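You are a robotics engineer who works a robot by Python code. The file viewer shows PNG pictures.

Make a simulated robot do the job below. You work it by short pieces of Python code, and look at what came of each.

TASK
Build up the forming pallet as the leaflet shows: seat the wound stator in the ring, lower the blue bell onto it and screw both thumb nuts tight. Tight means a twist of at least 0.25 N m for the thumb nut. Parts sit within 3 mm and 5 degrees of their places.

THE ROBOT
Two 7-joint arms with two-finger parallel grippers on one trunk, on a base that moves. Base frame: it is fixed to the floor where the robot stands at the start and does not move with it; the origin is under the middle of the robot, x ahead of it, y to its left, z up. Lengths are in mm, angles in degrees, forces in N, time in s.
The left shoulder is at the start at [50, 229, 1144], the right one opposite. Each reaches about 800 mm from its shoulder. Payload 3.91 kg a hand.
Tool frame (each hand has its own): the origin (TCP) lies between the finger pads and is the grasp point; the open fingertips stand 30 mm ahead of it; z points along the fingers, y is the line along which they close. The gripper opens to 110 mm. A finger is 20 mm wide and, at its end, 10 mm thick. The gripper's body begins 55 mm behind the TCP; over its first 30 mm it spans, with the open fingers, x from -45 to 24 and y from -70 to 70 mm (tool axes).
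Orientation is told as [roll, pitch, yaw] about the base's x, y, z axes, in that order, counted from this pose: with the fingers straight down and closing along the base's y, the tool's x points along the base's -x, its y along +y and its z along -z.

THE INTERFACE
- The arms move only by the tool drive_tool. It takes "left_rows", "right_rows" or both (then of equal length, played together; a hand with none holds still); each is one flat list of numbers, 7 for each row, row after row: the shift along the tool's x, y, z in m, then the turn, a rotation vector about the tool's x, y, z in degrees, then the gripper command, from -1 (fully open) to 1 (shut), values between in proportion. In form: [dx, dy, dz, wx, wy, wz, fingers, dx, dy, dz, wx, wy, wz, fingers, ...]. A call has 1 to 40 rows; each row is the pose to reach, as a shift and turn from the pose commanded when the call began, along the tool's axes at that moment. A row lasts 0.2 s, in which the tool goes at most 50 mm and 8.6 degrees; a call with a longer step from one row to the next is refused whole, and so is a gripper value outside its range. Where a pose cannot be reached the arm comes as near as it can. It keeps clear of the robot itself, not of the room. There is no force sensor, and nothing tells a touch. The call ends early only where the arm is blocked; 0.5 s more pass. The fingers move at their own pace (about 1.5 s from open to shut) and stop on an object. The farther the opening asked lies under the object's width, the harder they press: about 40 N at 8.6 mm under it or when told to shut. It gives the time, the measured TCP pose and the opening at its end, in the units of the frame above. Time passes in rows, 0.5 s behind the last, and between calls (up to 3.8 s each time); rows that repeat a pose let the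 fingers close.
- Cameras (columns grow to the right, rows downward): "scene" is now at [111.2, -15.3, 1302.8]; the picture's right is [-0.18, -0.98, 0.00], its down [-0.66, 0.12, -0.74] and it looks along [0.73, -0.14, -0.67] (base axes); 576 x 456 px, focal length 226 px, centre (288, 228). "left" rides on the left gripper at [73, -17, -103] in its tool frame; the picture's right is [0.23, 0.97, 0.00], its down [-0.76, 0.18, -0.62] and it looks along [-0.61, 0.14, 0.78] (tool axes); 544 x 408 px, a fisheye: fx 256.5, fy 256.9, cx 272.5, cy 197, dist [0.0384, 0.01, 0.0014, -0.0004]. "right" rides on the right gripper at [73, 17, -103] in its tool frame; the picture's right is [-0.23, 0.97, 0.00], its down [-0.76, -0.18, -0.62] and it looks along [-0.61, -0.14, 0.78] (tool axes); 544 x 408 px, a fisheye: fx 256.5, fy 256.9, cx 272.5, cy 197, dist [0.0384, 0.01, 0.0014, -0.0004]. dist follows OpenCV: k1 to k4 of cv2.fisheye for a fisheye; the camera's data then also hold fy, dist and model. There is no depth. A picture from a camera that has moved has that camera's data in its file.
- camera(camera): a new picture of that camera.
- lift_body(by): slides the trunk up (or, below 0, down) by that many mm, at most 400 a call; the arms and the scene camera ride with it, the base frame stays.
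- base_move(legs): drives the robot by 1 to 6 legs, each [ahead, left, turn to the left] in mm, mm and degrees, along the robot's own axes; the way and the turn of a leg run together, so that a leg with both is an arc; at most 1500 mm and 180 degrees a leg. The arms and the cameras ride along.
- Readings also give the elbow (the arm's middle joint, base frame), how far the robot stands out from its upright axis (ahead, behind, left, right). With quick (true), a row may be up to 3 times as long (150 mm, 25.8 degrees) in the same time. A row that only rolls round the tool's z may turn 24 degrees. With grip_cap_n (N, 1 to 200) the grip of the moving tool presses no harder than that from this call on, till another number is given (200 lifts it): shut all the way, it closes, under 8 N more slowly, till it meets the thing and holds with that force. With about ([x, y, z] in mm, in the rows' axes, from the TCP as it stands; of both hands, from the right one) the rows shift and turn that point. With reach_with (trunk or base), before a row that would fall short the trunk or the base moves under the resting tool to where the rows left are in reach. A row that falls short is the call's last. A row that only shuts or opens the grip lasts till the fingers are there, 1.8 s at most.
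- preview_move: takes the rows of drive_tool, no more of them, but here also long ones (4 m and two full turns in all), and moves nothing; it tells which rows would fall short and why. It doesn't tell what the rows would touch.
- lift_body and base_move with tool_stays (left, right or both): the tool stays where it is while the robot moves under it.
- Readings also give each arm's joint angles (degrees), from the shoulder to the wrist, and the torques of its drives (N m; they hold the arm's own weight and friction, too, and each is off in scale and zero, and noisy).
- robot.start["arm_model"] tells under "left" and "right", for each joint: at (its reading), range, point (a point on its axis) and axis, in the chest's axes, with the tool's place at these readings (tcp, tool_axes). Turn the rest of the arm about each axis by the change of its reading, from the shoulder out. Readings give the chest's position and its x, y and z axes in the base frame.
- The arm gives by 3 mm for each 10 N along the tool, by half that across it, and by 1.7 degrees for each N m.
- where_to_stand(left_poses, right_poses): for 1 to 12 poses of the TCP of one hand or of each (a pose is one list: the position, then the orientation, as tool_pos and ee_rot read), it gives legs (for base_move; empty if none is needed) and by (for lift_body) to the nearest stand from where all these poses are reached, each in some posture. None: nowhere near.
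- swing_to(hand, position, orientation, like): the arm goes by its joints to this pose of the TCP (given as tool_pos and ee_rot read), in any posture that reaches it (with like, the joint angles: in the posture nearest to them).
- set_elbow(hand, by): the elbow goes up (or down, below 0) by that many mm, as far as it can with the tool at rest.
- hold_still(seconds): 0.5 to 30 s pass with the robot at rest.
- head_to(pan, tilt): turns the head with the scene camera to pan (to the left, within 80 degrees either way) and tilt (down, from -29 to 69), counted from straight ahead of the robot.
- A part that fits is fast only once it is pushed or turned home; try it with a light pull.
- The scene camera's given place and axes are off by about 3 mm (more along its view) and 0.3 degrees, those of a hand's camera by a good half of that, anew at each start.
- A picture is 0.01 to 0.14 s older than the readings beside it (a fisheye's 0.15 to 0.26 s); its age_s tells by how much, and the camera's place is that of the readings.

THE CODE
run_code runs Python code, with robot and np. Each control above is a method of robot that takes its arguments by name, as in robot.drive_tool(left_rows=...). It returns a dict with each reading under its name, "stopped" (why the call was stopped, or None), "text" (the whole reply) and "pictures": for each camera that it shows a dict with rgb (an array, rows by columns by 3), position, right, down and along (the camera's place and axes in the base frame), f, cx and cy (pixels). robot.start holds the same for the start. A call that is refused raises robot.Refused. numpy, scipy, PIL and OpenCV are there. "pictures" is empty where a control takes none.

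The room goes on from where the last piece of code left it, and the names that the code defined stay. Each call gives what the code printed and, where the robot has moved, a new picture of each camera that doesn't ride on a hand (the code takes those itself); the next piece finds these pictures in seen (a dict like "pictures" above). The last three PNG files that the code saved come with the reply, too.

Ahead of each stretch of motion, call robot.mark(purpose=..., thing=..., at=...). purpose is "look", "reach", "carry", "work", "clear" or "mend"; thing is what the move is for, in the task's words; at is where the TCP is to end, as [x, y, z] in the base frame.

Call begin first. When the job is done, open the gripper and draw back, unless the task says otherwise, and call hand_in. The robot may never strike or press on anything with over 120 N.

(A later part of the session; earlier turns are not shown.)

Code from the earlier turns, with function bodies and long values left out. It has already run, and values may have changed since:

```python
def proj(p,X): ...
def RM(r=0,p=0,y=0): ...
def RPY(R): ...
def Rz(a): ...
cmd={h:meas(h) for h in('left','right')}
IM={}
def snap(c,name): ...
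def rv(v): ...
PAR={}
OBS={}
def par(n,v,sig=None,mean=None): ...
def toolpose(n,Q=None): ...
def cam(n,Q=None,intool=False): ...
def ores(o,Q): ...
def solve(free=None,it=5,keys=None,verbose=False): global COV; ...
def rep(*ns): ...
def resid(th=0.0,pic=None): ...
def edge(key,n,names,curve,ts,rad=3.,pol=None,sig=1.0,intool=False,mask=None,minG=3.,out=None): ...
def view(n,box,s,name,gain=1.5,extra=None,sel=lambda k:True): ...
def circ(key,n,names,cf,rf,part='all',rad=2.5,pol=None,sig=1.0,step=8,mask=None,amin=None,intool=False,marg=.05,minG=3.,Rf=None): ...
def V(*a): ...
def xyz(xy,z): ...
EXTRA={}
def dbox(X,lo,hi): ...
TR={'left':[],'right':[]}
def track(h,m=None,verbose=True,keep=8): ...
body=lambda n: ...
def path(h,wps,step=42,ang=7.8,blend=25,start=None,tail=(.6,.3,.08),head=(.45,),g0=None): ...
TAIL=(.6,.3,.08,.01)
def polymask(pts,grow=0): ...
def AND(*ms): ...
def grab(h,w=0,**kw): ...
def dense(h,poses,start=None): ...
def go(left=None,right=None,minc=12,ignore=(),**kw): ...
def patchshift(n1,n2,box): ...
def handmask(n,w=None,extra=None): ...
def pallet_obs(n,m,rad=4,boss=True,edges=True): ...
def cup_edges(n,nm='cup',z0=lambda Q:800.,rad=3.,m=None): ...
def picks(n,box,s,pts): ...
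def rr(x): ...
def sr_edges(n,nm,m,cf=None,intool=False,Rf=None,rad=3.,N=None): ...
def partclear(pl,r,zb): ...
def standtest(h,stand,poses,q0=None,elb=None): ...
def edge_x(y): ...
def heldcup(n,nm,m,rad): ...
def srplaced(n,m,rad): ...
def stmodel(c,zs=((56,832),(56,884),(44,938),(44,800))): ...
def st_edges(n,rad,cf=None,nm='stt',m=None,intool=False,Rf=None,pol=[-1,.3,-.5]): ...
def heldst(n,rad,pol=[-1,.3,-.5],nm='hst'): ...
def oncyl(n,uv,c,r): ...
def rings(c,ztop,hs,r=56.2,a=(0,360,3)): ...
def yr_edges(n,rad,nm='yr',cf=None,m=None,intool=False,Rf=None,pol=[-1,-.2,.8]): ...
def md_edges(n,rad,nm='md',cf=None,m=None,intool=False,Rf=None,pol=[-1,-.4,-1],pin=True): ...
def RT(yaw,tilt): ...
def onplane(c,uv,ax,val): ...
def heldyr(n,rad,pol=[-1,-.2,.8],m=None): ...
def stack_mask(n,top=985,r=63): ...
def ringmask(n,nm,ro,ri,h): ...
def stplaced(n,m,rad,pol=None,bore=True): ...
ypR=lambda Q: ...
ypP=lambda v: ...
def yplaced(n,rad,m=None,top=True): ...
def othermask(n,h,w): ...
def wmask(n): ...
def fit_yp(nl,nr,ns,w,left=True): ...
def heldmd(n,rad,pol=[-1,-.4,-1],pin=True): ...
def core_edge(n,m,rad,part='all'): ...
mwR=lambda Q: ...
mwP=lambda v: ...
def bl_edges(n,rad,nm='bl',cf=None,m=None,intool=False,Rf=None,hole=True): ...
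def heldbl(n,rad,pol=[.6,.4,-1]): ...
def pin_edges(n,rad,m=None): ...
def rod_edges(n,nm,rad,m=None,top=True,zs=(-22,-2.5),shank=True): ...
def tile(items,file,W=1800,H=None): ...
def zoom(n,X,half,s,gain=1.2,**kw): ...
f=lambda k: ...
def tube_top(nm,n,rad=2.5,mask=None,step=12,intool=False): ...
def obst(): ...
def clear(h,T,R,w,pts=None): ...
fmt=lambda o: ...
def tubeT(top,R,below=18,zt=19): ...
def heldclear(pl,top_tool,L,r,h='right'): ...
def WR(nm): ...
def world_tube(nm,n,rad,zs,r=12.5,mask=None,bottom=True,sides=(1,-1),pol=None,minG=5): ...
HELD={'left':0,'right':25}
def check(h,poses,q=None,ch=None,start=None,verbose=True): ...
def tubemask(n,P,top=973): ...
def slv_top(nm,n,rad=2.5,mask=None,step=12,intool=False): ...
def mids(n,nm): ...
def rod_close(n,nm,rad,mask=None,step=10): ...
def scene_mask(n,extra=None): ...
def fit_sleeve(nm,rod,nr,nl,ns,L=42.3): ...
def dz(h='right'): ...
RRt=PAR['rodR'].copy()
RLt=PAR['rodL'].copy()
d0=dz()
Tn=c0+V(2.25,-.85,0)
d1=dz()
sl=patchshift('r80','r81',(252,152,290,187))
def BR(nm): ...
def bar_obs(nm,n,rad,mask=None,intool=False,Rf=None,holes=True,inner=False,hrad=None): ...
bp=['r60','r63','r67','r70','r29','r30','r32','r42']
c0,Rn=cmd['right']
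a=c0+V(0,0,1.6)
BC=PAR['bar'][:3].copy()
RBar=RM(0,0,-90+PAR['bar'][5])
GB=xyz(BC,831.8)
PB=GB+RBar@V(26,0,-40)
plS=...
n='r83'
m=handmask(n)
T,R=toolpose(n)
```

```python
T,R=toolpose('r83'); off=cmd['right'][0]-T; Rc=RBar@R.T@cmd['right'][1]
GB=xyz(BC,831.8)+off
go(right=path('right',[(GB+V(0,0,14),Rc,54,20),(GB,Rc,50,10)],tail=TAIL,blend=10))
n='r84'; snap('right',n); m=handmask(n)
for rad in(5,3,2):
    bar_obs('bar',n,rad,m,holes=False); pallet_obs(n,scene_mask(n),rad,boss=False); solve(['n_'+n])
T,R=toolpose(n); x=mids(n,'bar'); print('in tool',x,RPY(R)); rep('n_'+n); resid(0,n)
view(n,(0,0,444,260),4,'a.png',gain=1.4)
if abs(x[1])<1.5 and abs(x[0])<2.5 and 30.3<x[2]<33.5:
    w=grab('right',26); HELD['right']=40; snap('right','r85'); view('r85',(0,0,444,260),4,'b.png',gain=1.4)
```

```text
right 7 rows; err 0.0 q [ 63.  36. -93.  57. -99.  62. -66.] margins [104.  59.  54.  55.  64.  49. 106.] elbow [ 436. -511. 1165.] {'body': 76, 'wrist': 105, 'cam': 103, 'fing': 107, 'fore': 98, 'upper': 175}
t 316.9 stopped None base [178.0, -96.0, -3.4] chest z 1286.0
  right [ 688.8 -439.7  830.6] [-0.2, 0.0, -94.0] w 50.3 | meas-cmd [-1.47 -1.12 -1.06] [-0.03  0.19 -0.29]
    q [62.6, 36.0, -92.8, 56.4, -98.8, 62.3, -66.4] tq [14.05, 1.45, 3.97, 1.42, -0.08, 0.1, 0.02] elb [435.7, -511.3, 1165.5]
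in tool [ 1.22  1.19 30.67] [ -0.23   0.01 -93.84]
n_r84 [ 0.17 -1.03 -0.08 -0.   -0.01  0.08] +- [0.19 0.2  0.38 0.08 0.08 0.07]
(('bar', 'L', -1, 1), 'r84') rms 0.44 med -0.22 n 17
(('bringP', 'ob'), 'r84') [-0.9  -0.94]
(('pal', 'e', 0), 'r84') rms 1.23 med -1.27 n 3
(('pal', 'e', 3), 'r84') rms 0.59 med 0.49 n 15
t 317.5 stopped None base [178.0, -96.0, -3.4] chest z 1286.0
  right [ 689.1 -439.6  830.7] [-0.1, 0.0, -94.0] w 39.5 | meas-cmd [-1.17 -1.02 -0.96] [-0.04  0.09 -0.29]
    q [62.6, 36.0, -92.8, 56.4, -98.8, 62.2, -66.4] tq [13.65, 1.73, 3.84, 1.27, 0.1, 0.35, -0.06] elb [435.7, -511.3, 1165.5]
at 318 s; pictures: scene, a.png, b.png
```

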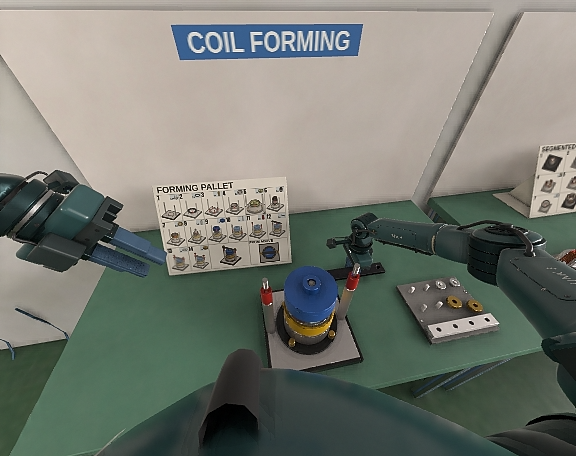

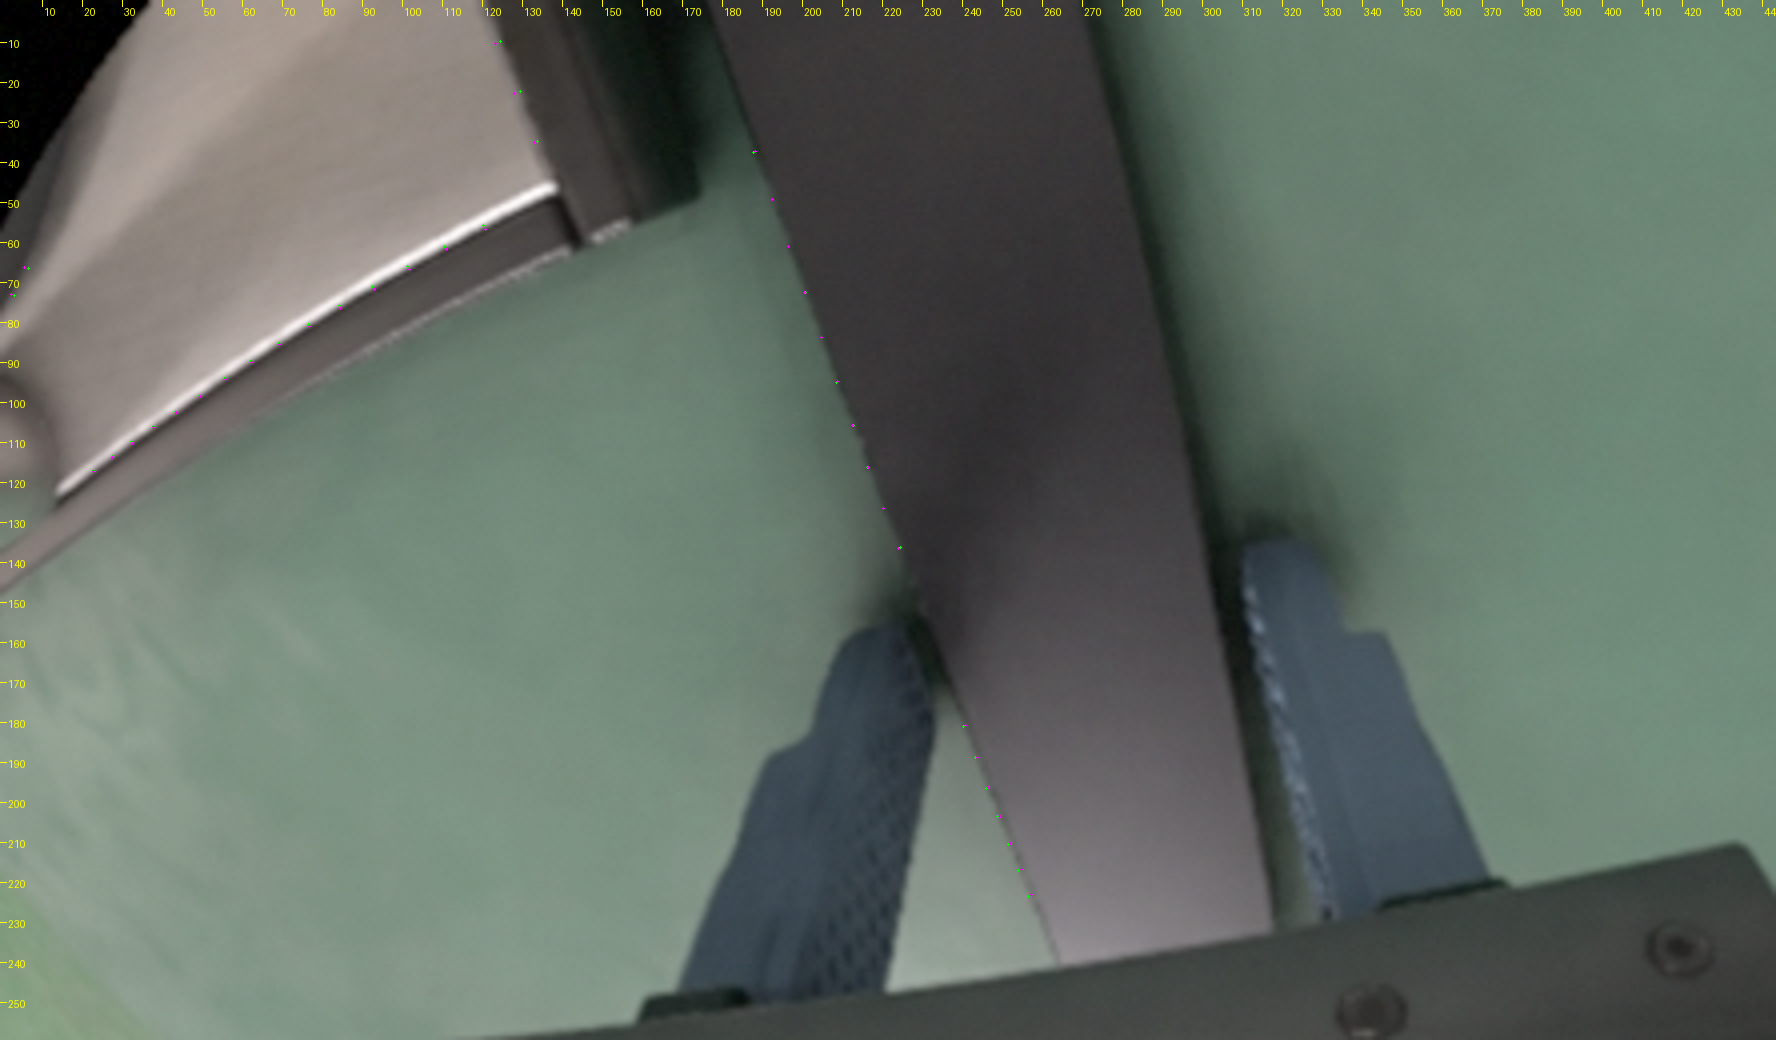

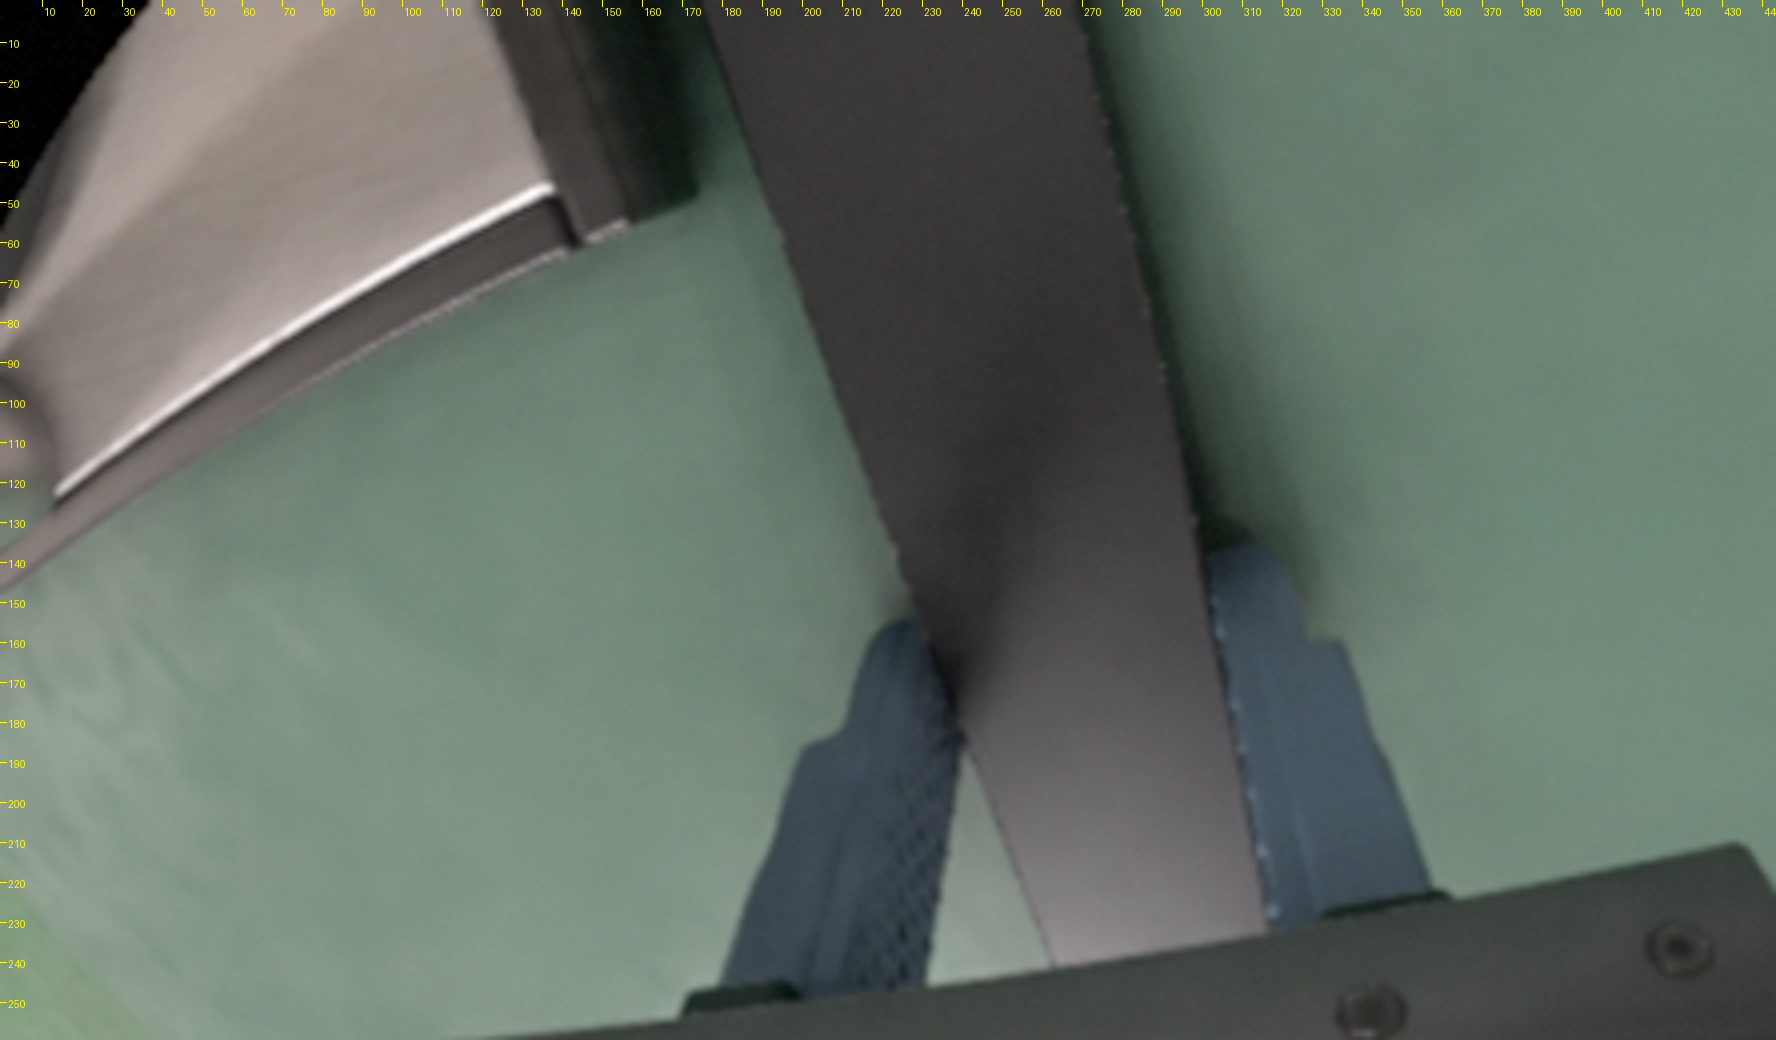

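```python
def barclear(pl,tt):
    X,rs=obst(); return np.round([np.min(dbox((X-T)@R,tt+V(-118,-20,-10),tt+V(118,20,0))-rs) for T,R,_ in dense('right',pl)]).astype(int)
tt=V(1.0,0.2,30.7); c0,Rc=cmd['right']; T,R=toolpose('r84'); off=c0-T
MID=(PAR['rodL']+PAR['rodR'])/2; dr=PAR['rodL']-PAR['rodR']; ryaw=np.degrees(np.arctan2(-dr[0],dr[1])); print(MID,ryaw)
Rt=RM(0,0,-90+ryaw); Rn=Rt@R.T@Rc
HB=xyz(MID,1060.5)-Rt@tt+off
pl=path('right',[(c0+V(0,0,10),Rc,26,14),(c0+V(1,0,60),Rc,26,30),(V(685,-370,1030),Rn,26,36),(V(650,-300,1110),Rn,26,36),(HB+V(10,-6,14),Rn,26,30),(HB,Rn,26,14)],tail=TAIL,blend=35)
bc=barclear(pl,tt); print(bc); assert bc.min()>=5
robot.mark(purpose='carry',thing='black bar',at=[553,-238,1046])
go(right=pl)
snap('right','r86'); snap('left','l71'); snap('scene','s55')
tile([zoom('s55',MID,75,7),zoom('l71',MID+V(0,30,0),75,5),view('r86',(100,0,444,260),3,None)],'a.png',W=1810)
```

```text
[ 553.01 -238.19 1054.02] -3.384213582736007
[89 87 87 87 87 86 85 83 82 81 79 76 74 73 71 69 67 66 64 63 62 61 58 57 55 55 54 55 55 57 59 62 65 68 70 73 76 74 67 61 55 47 41 34 28 24 21 19 17 11  8  7  7]
right 19 rows; err 0.0 q [ 87.  38. -87. 117. -92.  92. -11.] margins [ 82.  60.  54.  27.  65.  22. 106.] elbow [ 458. -522. 1272.] {'body': 65, 'wrist': 108, 'cam': 113, 'fing': 46, 'fore': 102, 'upper': 179}
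t 321.5 stopped None base [178.0, -96.0, -3.4] chest z 1286.0
  right [ 554.6 -239.1 1091.3] [-0.1, -0.1, -93.4] w 39.5 | meas-cmd [ 0.57 -2.07 -0.82] [-0.12  0.32 -0.15]
    q [87.4, 38.5, -87.9, 116.7, -91.5, 91.4, -11.9] tq [14.4, -0.66, 8.08, 0.97, -0.16, -0.01, -0.04] elb [455.1, -521.4, 1275.7]
at 322 s; pictures: scene, a.png
```

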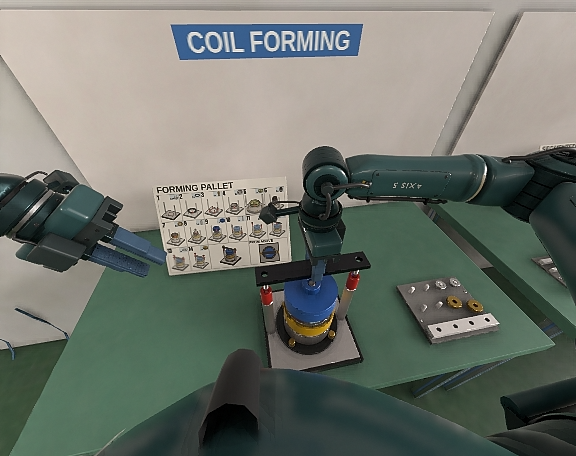

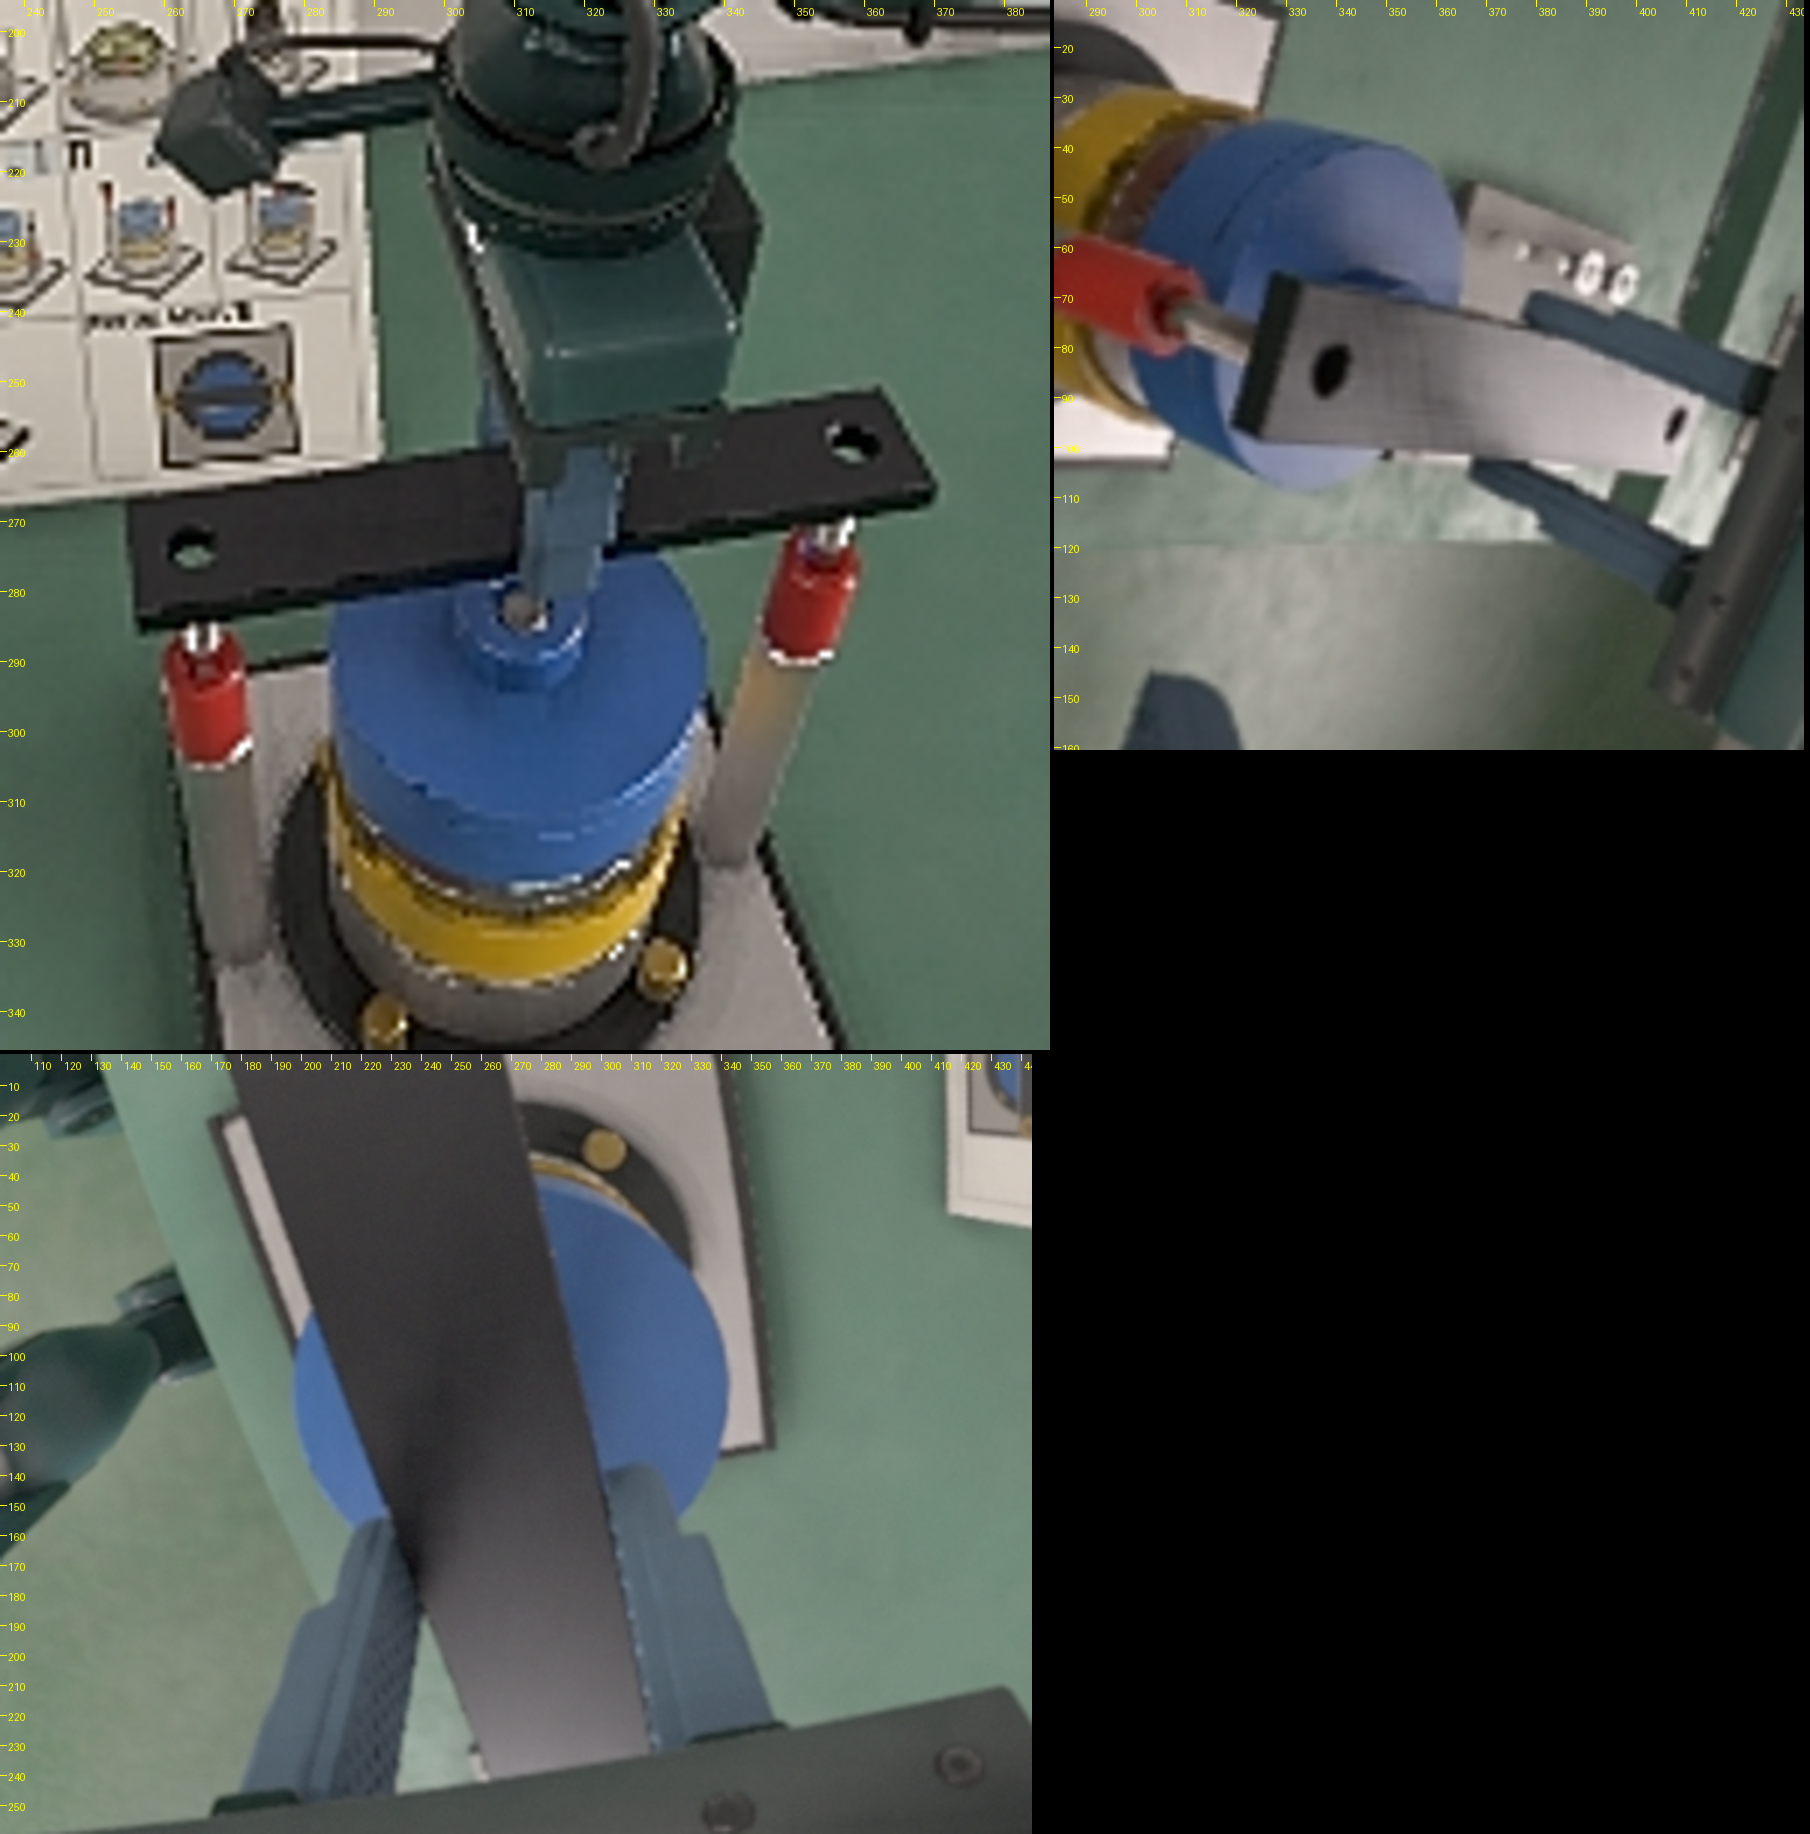

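```python
PAR['brs'][:]=[117.8,20.0,10.0,100.0,6.4]
def barmask(n,nm,g=2):
    X=np.array([[x,y,z] for x in(-20,20) for y in np.linspace(-118,118,9) for z in(0,10)])@BR(nm)(PAR).T+PAR[nm][:3]
    c=cam(n); X=X[(X-c['position'])@c['along']>5]; return polymask(proj(c,X),g)
def bar_air(nm,n,rad,mask):
    Rf=BR(nm); c=cam(n); v=Rf(PAR).T@(c['position']-PAR[nm][:3]); N=[nm,'brs']; W=lambda Q,X:Q[nm][:3]+np.atleast_2d(X)@Rf(Q).T; cn=IM[n]['cam']
    for s in(1,-1):
        vis=s*v[0]>PAR['brs'][1]+8; lev=0 if vis else 1
        edge((nm,'L',s,lev),n,N,lambda Q,c,t,s=s,lev=lev:W(Q,np.c_[0*t+s*Q['brs'][1],t,0*t+lev*Q['brs'][2]]),np.arange(-111,112,4),rad,pol=None if cn=='left' else [.6,1,1.2],mask=mask,minG=6,out=lambda Q,c,t,lev=lev:W(Q,np.c_[0*t,t,0*t+lev*Q['brs'][2]]))
        if cn=='right': continue
        vis=s*v[1]>PAR['brs'][0]+8
        for lev in([0,1] if vis and cn=='left' else [0 if vis else 1]):
            if cn=='left' and s<0: continue
            edge((nm,'E',s,lev),n,N,lambda Q,c,t,s=s,lev=lev:W(Q,np.c_[t,0*t+s*Q['brs'][0],0*t+lev*Q['brs'][2]]),np.arange(-17,18,2),rad,pol=[-1,-1,-1] if vis and lev else [1,1.3,1],mask=mask,minG=6,out=lambda Q,c,t,lev=lev:W(Q,np.c_[t,0*t,0*t+lev*Q['brs'][2]]))
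        if cn=='left': circ((nm,'h',s),n,N,lambda Q,s=s:W(Q,[0,s*Q['brs'][3],Q['brs'][2]-.5])[0],lambda Q:Q['brs'][4]-.3,'all',min(rad,2),pol=[1,1,1],step=15,minG=6,Rf=Rf)
def fit_bar(nm,nr,nl,ns):
    T,R=toolpose(nr); e=RPY(R); par(nm,[*(T+R@tt),0,0,e[2]+90],[3,3,1,.4,.4,1])
    for rad in(3,2,2):
        mr=AND(scene_mask(nr),barmask(nr,nm)); pallet_obs(nr,mr,rad,boss=False)
        for n in(nl,ns): pallet_obs(n,AND(scene_mask(n),othermask(n,'right',40),barmask(n,nm)),rad,boss=False)
        fm=AND(body(nr),*[polymask(proj(cam(nr,intool=True),np.array([[x,s*(20+y),z] for x in(-11,11) for y,z in((0,30),(10,30),(17,2),(17,-50),(0,-50))])),3) for s in(1,-1)])
        bar_air(nm,nr,rad,fm)
        for n in(nl,ns): bar_air(nm,n,rad,othermask(n,'right',40))
        solve([nm]+['n_'+n for n in(nr,nl,ns)])
    rep(nm,*['n_'+n for n in(nr,nl,ns)])
    for n in(nr,nl,ns): print(n,[(str(k[0][1:]),round(float(np.median(ores(o,PAR))),2),len(o['uv'])) for k,o in OBS.items() if k[1]==n and k[0][0]==nm])
    for s,r in((1,'rodL'),(-1,'rodR')): print(r,PAR[nm][:3]+BR(nm)(PAR)@V(0,s*100,0)-PAR[r])
    T,R=toolpose(nr); print('kin',T+R@tt-MID,RPY(R),'in tool',R.T@(PAR[nm][:3]-T))
fit_bar('bw','r86','l71','s55')
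tile([zoom('s55',RLt,22,14,gain=1.3),zoom('s55',RRt,22,14,gain=1.3),zoom('l71',MID+V(0,45,0),55,8),view('r86',(150,0,380,250),4,None)],'a.png',W=1810)
```

```text
bw [ 554.27 -239.14 1061.41   -0.09   -0.12   -3.31] +- [0.24 0.44 0.37 0.14 0.37 0.12]
n_r86 [ 0.37 -0.28  0.2  -0.04 -0.03 -0.01] +- [0.23 0.36 0.33 0.07 0.05 0.07]
n_l71 [-0.13  0.06 -0.17  0.01  0.03 -0.03] +- [0.31 0.34 0.35 0.05 0.06 0.06]
n_s55 [-0.18 -0.07  0.02  0.    0.03 -0.03] +- [0.45 0.46 0.45 0.05 0.05 0.08]
r86 [("('L', 1, 1)", 0.49, 14), ("('L', -1, 1)", 0.15, 27)]
l71 [("('L', 1, 0)", -0.11, 23), ("('E', 1, 0)", -0.3, 18), ("('E', 1, 1)", 0.13, 18), ("('h', 1)", -0.32, 24), ("('L', -1, 1)", 0.08, 35), ("('h', -1)", -0.23, 24)]
s55 [("('L', 1, 1)", 0.01, 23), ("('E', 1, 1)", 0.01, 18), ("('L', -1, 0)", 0.13, 29), ("('E', -1, 1)", 0.24, 17)]
rodL [ 1.13 -0.99  7.26]
rodR [ 1.38 -0.91  7.53]
kin [1.42 0.07 6.7 ] [ -0.13  -0.12 -93.41] in tool [-0.03  0.09 30.01]
at 322 s; pictures: a.png
```

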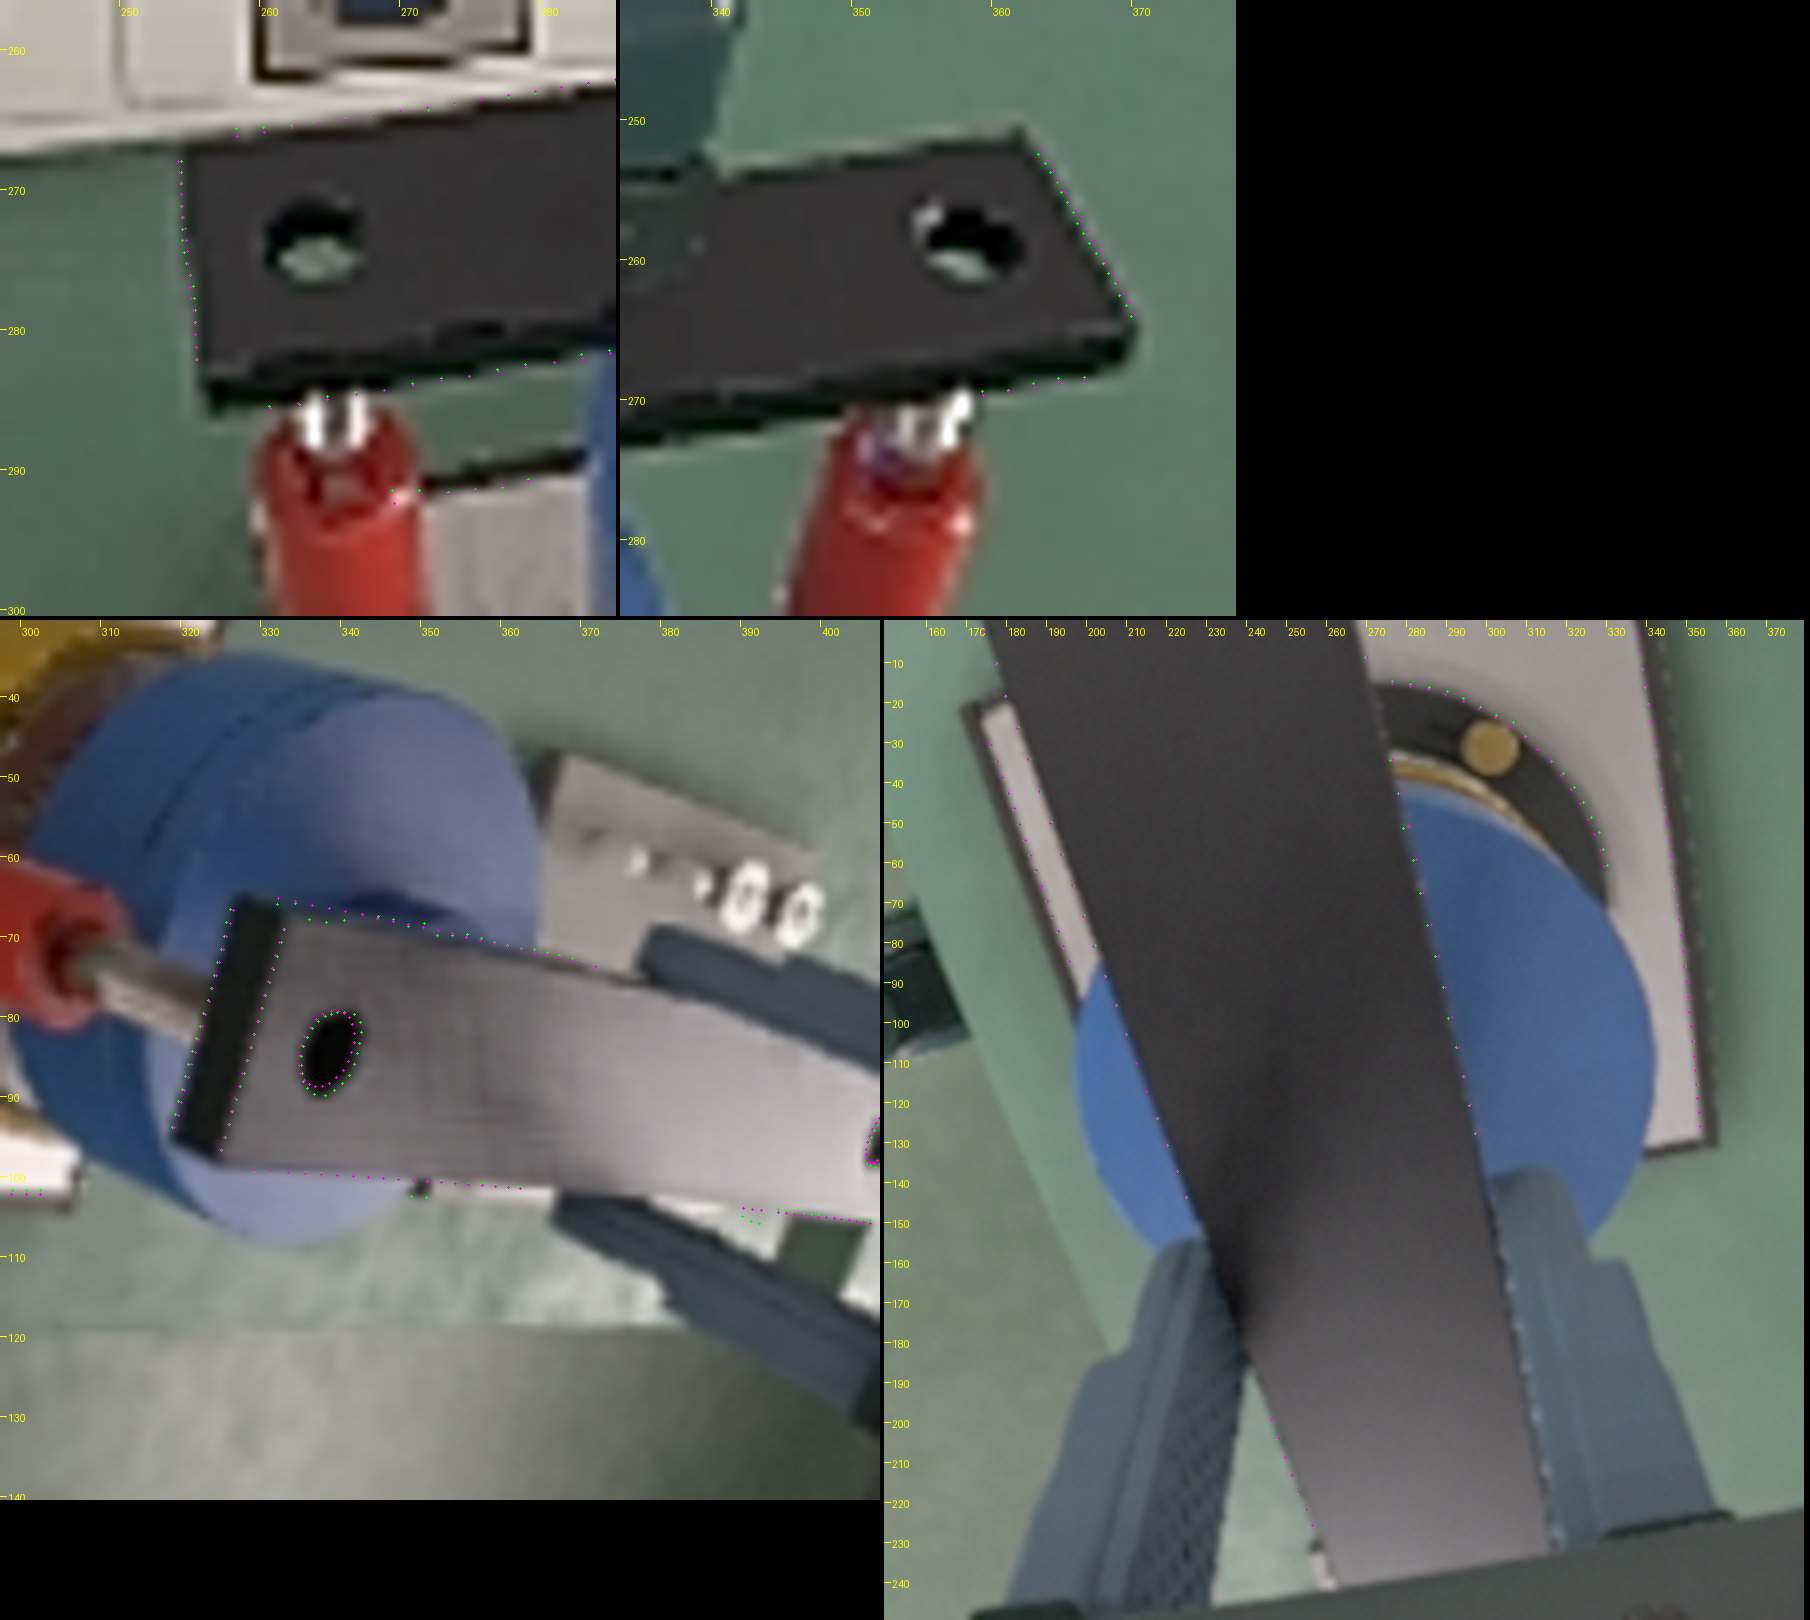

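```python
d0=dz(); c0,Rn=cmd['right']; Tn=c0+V(-1.4,.45,0); Rn=Rz(-.05)@Rn
go(right=[(Tn-V(0,0,z),Rn,26) for z in(1.5,4,6,8,10,12)],minc=4)
d1=dz(); print(d0,d1)
snap('right','r87'); snap('left','l72'); snap('scene','s56')
fit_bar('bx','r87','l72','s56')
tile([zoom('s56',RLt,22,14,gain=1.3),zoom('s56',RRt,22,14,gain=1.3),zoom('l72',MID+V(0,45,0),55,8),view('r87',(150,0,380,250),4,None)],'a.png',W=1810)
```

```text
right 6 rows; err 0.0 q [ 86.  38. -89. 117. -93.  90. -11.] margins [ 83.  61.  58.  27.  71.  24. 161.] elbow [ 458. -522. 1270.] {'body': 97, 'wrist': 129, 'cam': 117, 'fing': 34, 'fore': 184, 'upper': 238}
t 323.0 stopped None base [178.0, -96.0, -3.4] chest z 1286.0
  right [ 553.2 -238.1 1079.3] [-0.1, -0.1, -93.5] w 39.5 | meas-cmd [ 0.57 -1.52 -0.82] [-0.12  0.32 -0.2 ]
    q [86.2, 38.4, -88.8, 116.9, -93.1, 90.4, -11.5] tq [14.43, -0.14, 7.78, 1.64, -0.15, 0.03, 0.03] elb [456.1, -522.5, 1268.7]
[ 0.17 -1.78 -0.87] [ 0.66 -1.04 -0.4 ]
bx [ 553.02 -238.4  1050.04   -0.16   -0.05   -3.34] +- [0.25 0.45 0.39 0.16 0.38 0.12]
n_r87 [-0.08 -0.26  0.32 -0.03 -0.01  0.01] +- [0.23 0.36 0.33 0.07 0.05 0.07]
n_l72 [-0.07  0.12 -0.33  0.03  0.04 -0.02] +- [0.31 0.35 0.35 0.05 0.06 0.06]
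n_s56 [-0.09 -0.17  0.22  0.01  0.01 -0.07] +- [0.45 0.46 0.46 0.06 0.05 0.08]
r87 [("('L', 1, 1)", 0.64, 11), ("('L', -1, 1)", 0.21, 26)]
l72 [("('L', 1, 0)", 0.42, 22), ("('E', 1, 0)", -0.21, 18), ("('E', 1, 1)", 0.2, 18), ("('h', 1)", -0.39, 24), ("('L', -1, 1)", 0.04, 36), ("('h', -1)", -0.01, 24)]
s56 [("('L', 1, 1)", 0.22, 23), ("('E', 1, 1)", -0.16, 18), ("('L', -1, 0)", 0.03, 29), ("('E', -1, 1)", 0.34, 16)]
rodL [-0.08 -0.25 -4.25]
rodR [ 0.09 -0.17 -3.7 ]
kin [ 0.21  1.35 -4.68] [ -0.15  -0.11 -93.45] in tool [-0.57  0.09 30.  ]
at 323 s; pictures: scene, a.png
```

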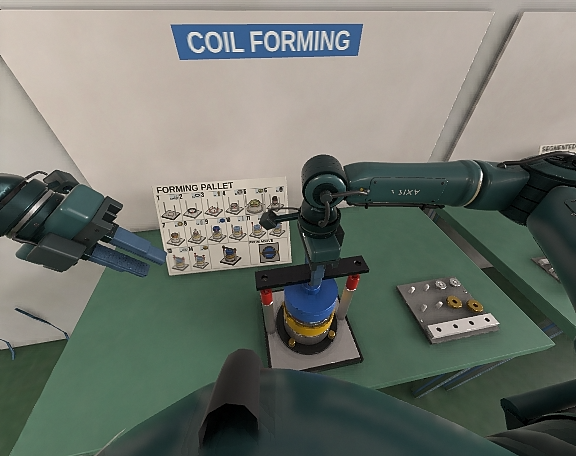

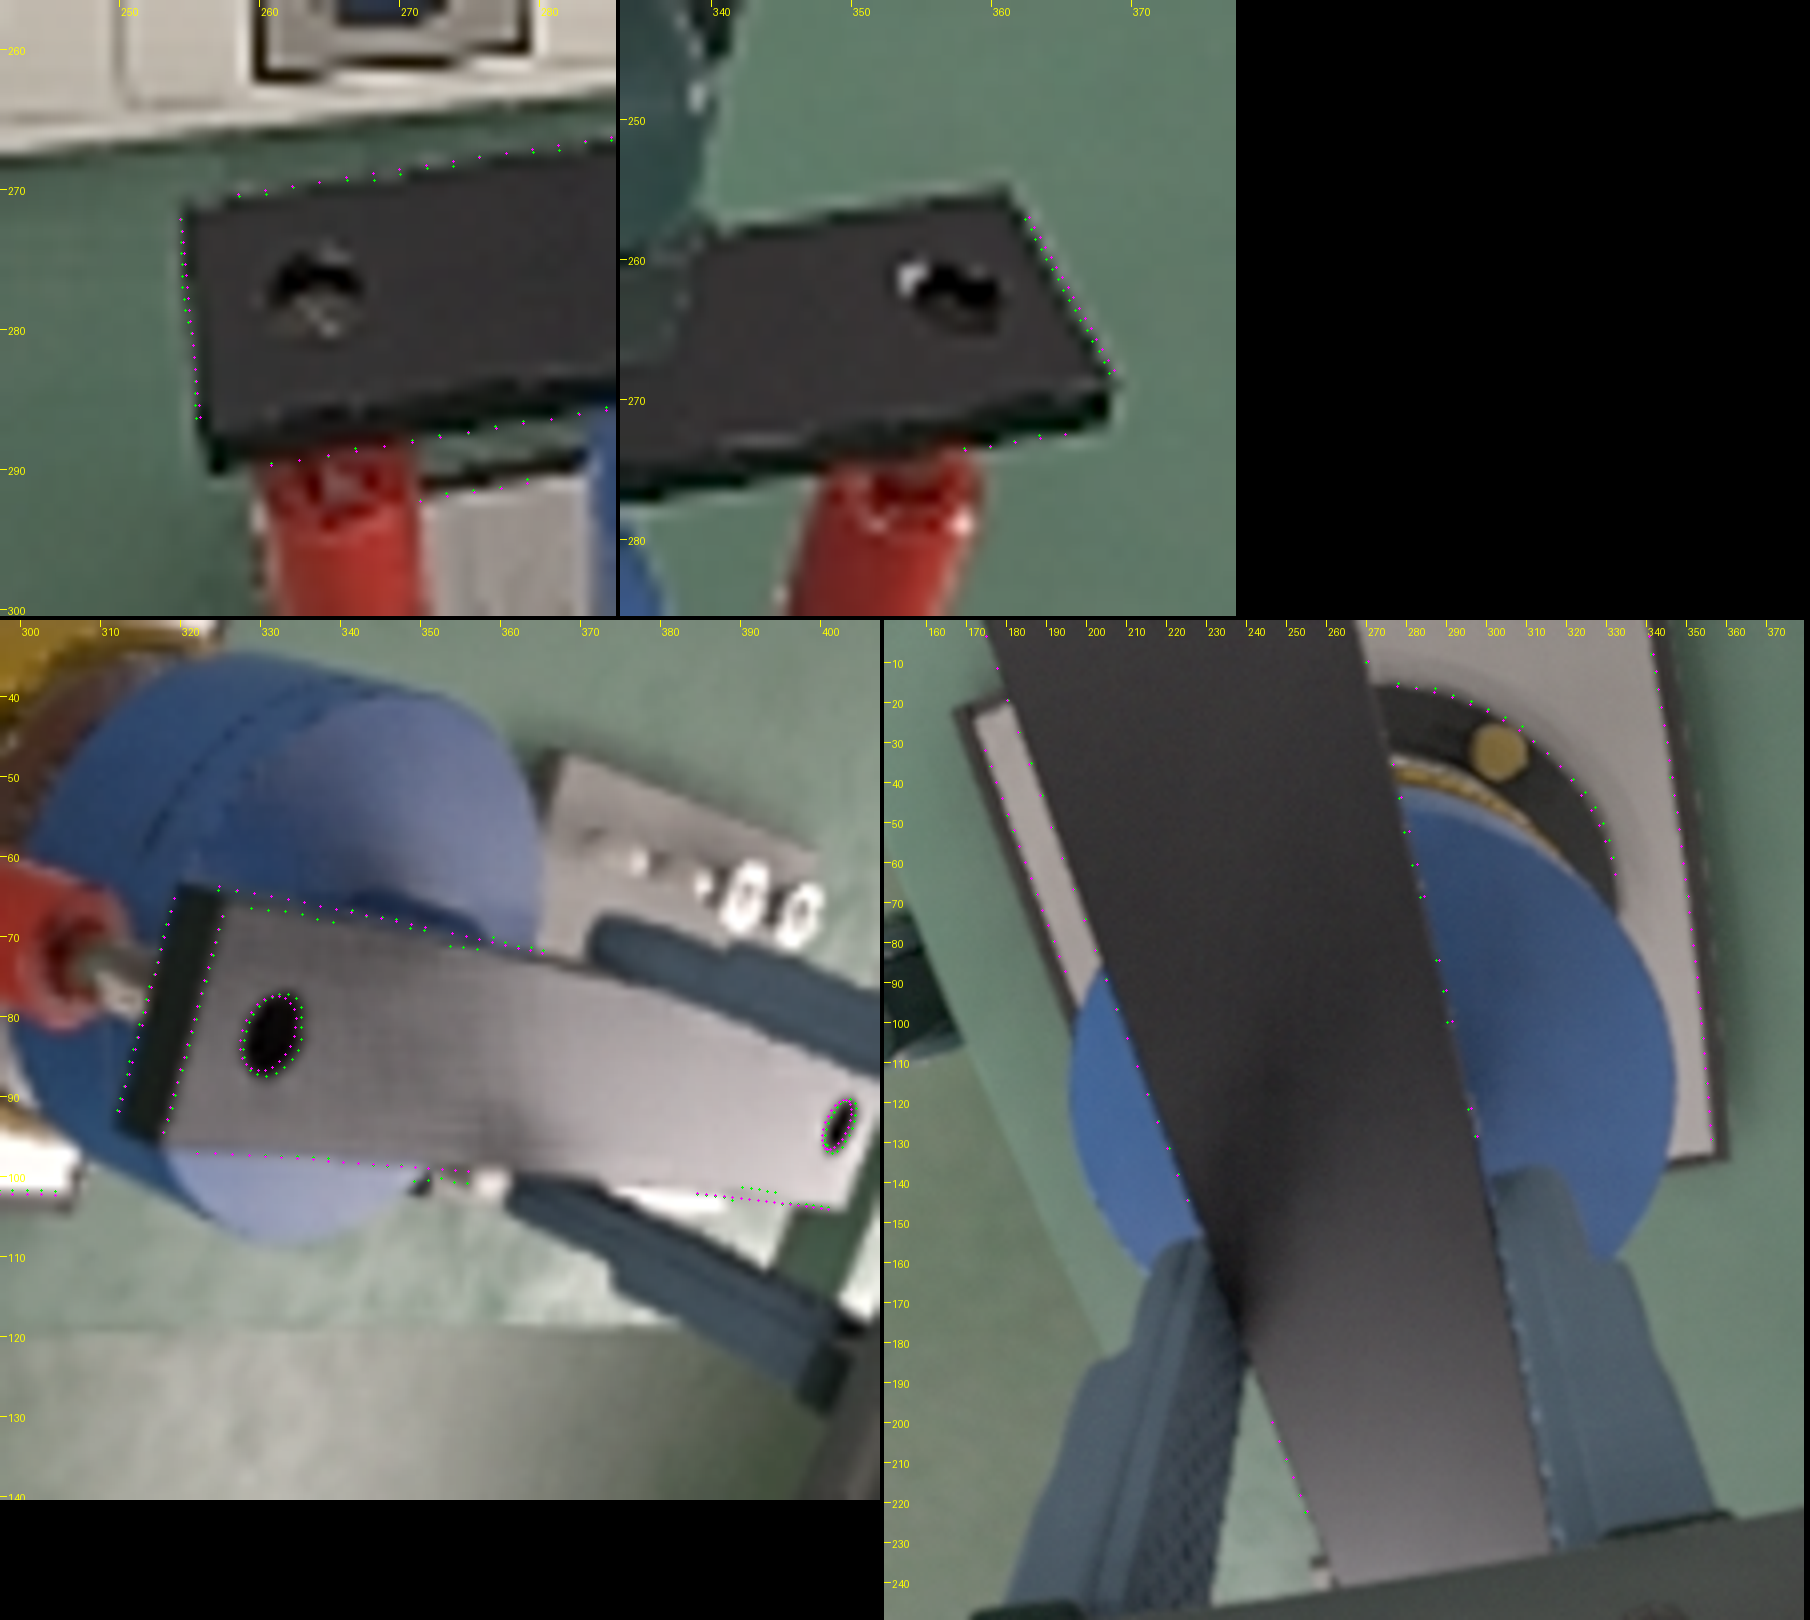

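```python
c0,Rn=cmd['right']
go(right=[(c0-V(0,0,z),Rn,26) for z in(4,10,17,24,29,33,35.5,37)],minc=4,ignore=('fing',))
print(dz()-d1)
snap('right','r88'); snap('left','l73'); snap('scene','s57')
fit_bar('by','r88','l73','s57')
tile([zoom('s57',RLt-V(0,0,25),22,14,gain=1.3),zoom('s57',RRt-V(0,0,25),22,14,gain=1.3),zoom('l73',MID+V(0,45,-35),55,8),view('r88',(150,0,380,250),4,None)],'a.png',W=1810)
wp=['r1','r7','r43','r60','r73','r78','r20','r24','r35','r36']
tile([zoom(n,(PAR['wsh0']+PAR['wsh1'])/2,55,4,extra=np.array([PAR['wsh0'],PAR['wsh1']]),sel=lambda k:False) for n in wp],'b.png',W=1780)
```

```text
right 8 rows; err 0.0 q [ 83.  38. -92. 117. -98.  87. -11.] margins [ 84.  61.  55.  27.  66.  25. 161.] elbow [ 457. -521. 1252.] {'body': 68, 'wrist': 99, 'cam': 81, 'fing': 0, 'fore': 153, 'upper': 226}
t 324.8 stopped None base [177.9, -95.9, -3.4] chest z 1286.5
  right [ 553.1 -238.1 1046.5] [0.0, -0.1, -93.5] w 39.5 | meas-cmd [ 0.47 -1.52  3.38] [-0.12  0.22 -0.2 ]
    q [82.7, 38.1, -91.1, 115.8, -97.5, 87.6, -12.0] tq [11.78, -0.36, 5.61, 0.59, -0.98, -0.31, 0.07] elb [455.9, -517.4, 1251.9]
[ 0.07 -0.25  4.8 ]
by [ 553.11 -237.63 1016.85   -0.17    0.1    -3.39] +- [0.25 0.44 0.42 0.17 0.38 0.13]
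n_r88 [-0.17 -0.3  -0.12 -0.04  0.01  0.01] +- [0.23 0.33 0.33 0.07 0.06 0.07]
n_l73 [ 0.09 -0.24  0.13 -0.08  0.02 -0.02] +- [0.32 0.35 0.36 0.05 0.06 0.06]
n_s57 [-0.18  0.02 -0.05 -0.    0.04 -0.01] +- [0.46 0.46 0.46 0.05 0.05 0.09]
r88 [("('L', 1, 1)", 0.65, 4), ("('L', -1, 1)", 0.07, 26)]
l73 [("('L', 1, 0)", 1.02, 23), ("('E', 1, 0)", 0.07, 18), ("('E', 1, 1)", -0.05, 18), ("('h', 1)", -0.8, 17), ("('L', -1, 1)", -0.05, 34), ("('h', -1)", -0.22, 22)]
s57 [("('L', 1, 1)", 0.04, 22), ("('E', 1, 1)", 0.12, 18), ("('L', -1, 0)", 0.15, 29), ("('E', -1, 1)", 0.2, 13)]
rodL [  0.1    0.51 -37.47]
rodR [  0.09   0.6  -36.87]
kin [  0.4    0.87 -37.43] [ -0.05  -0.15 -93.49] in tool [ 0.67 -0.08 30.44]
at 325 s; pictures: scene, a.png, b.png
```

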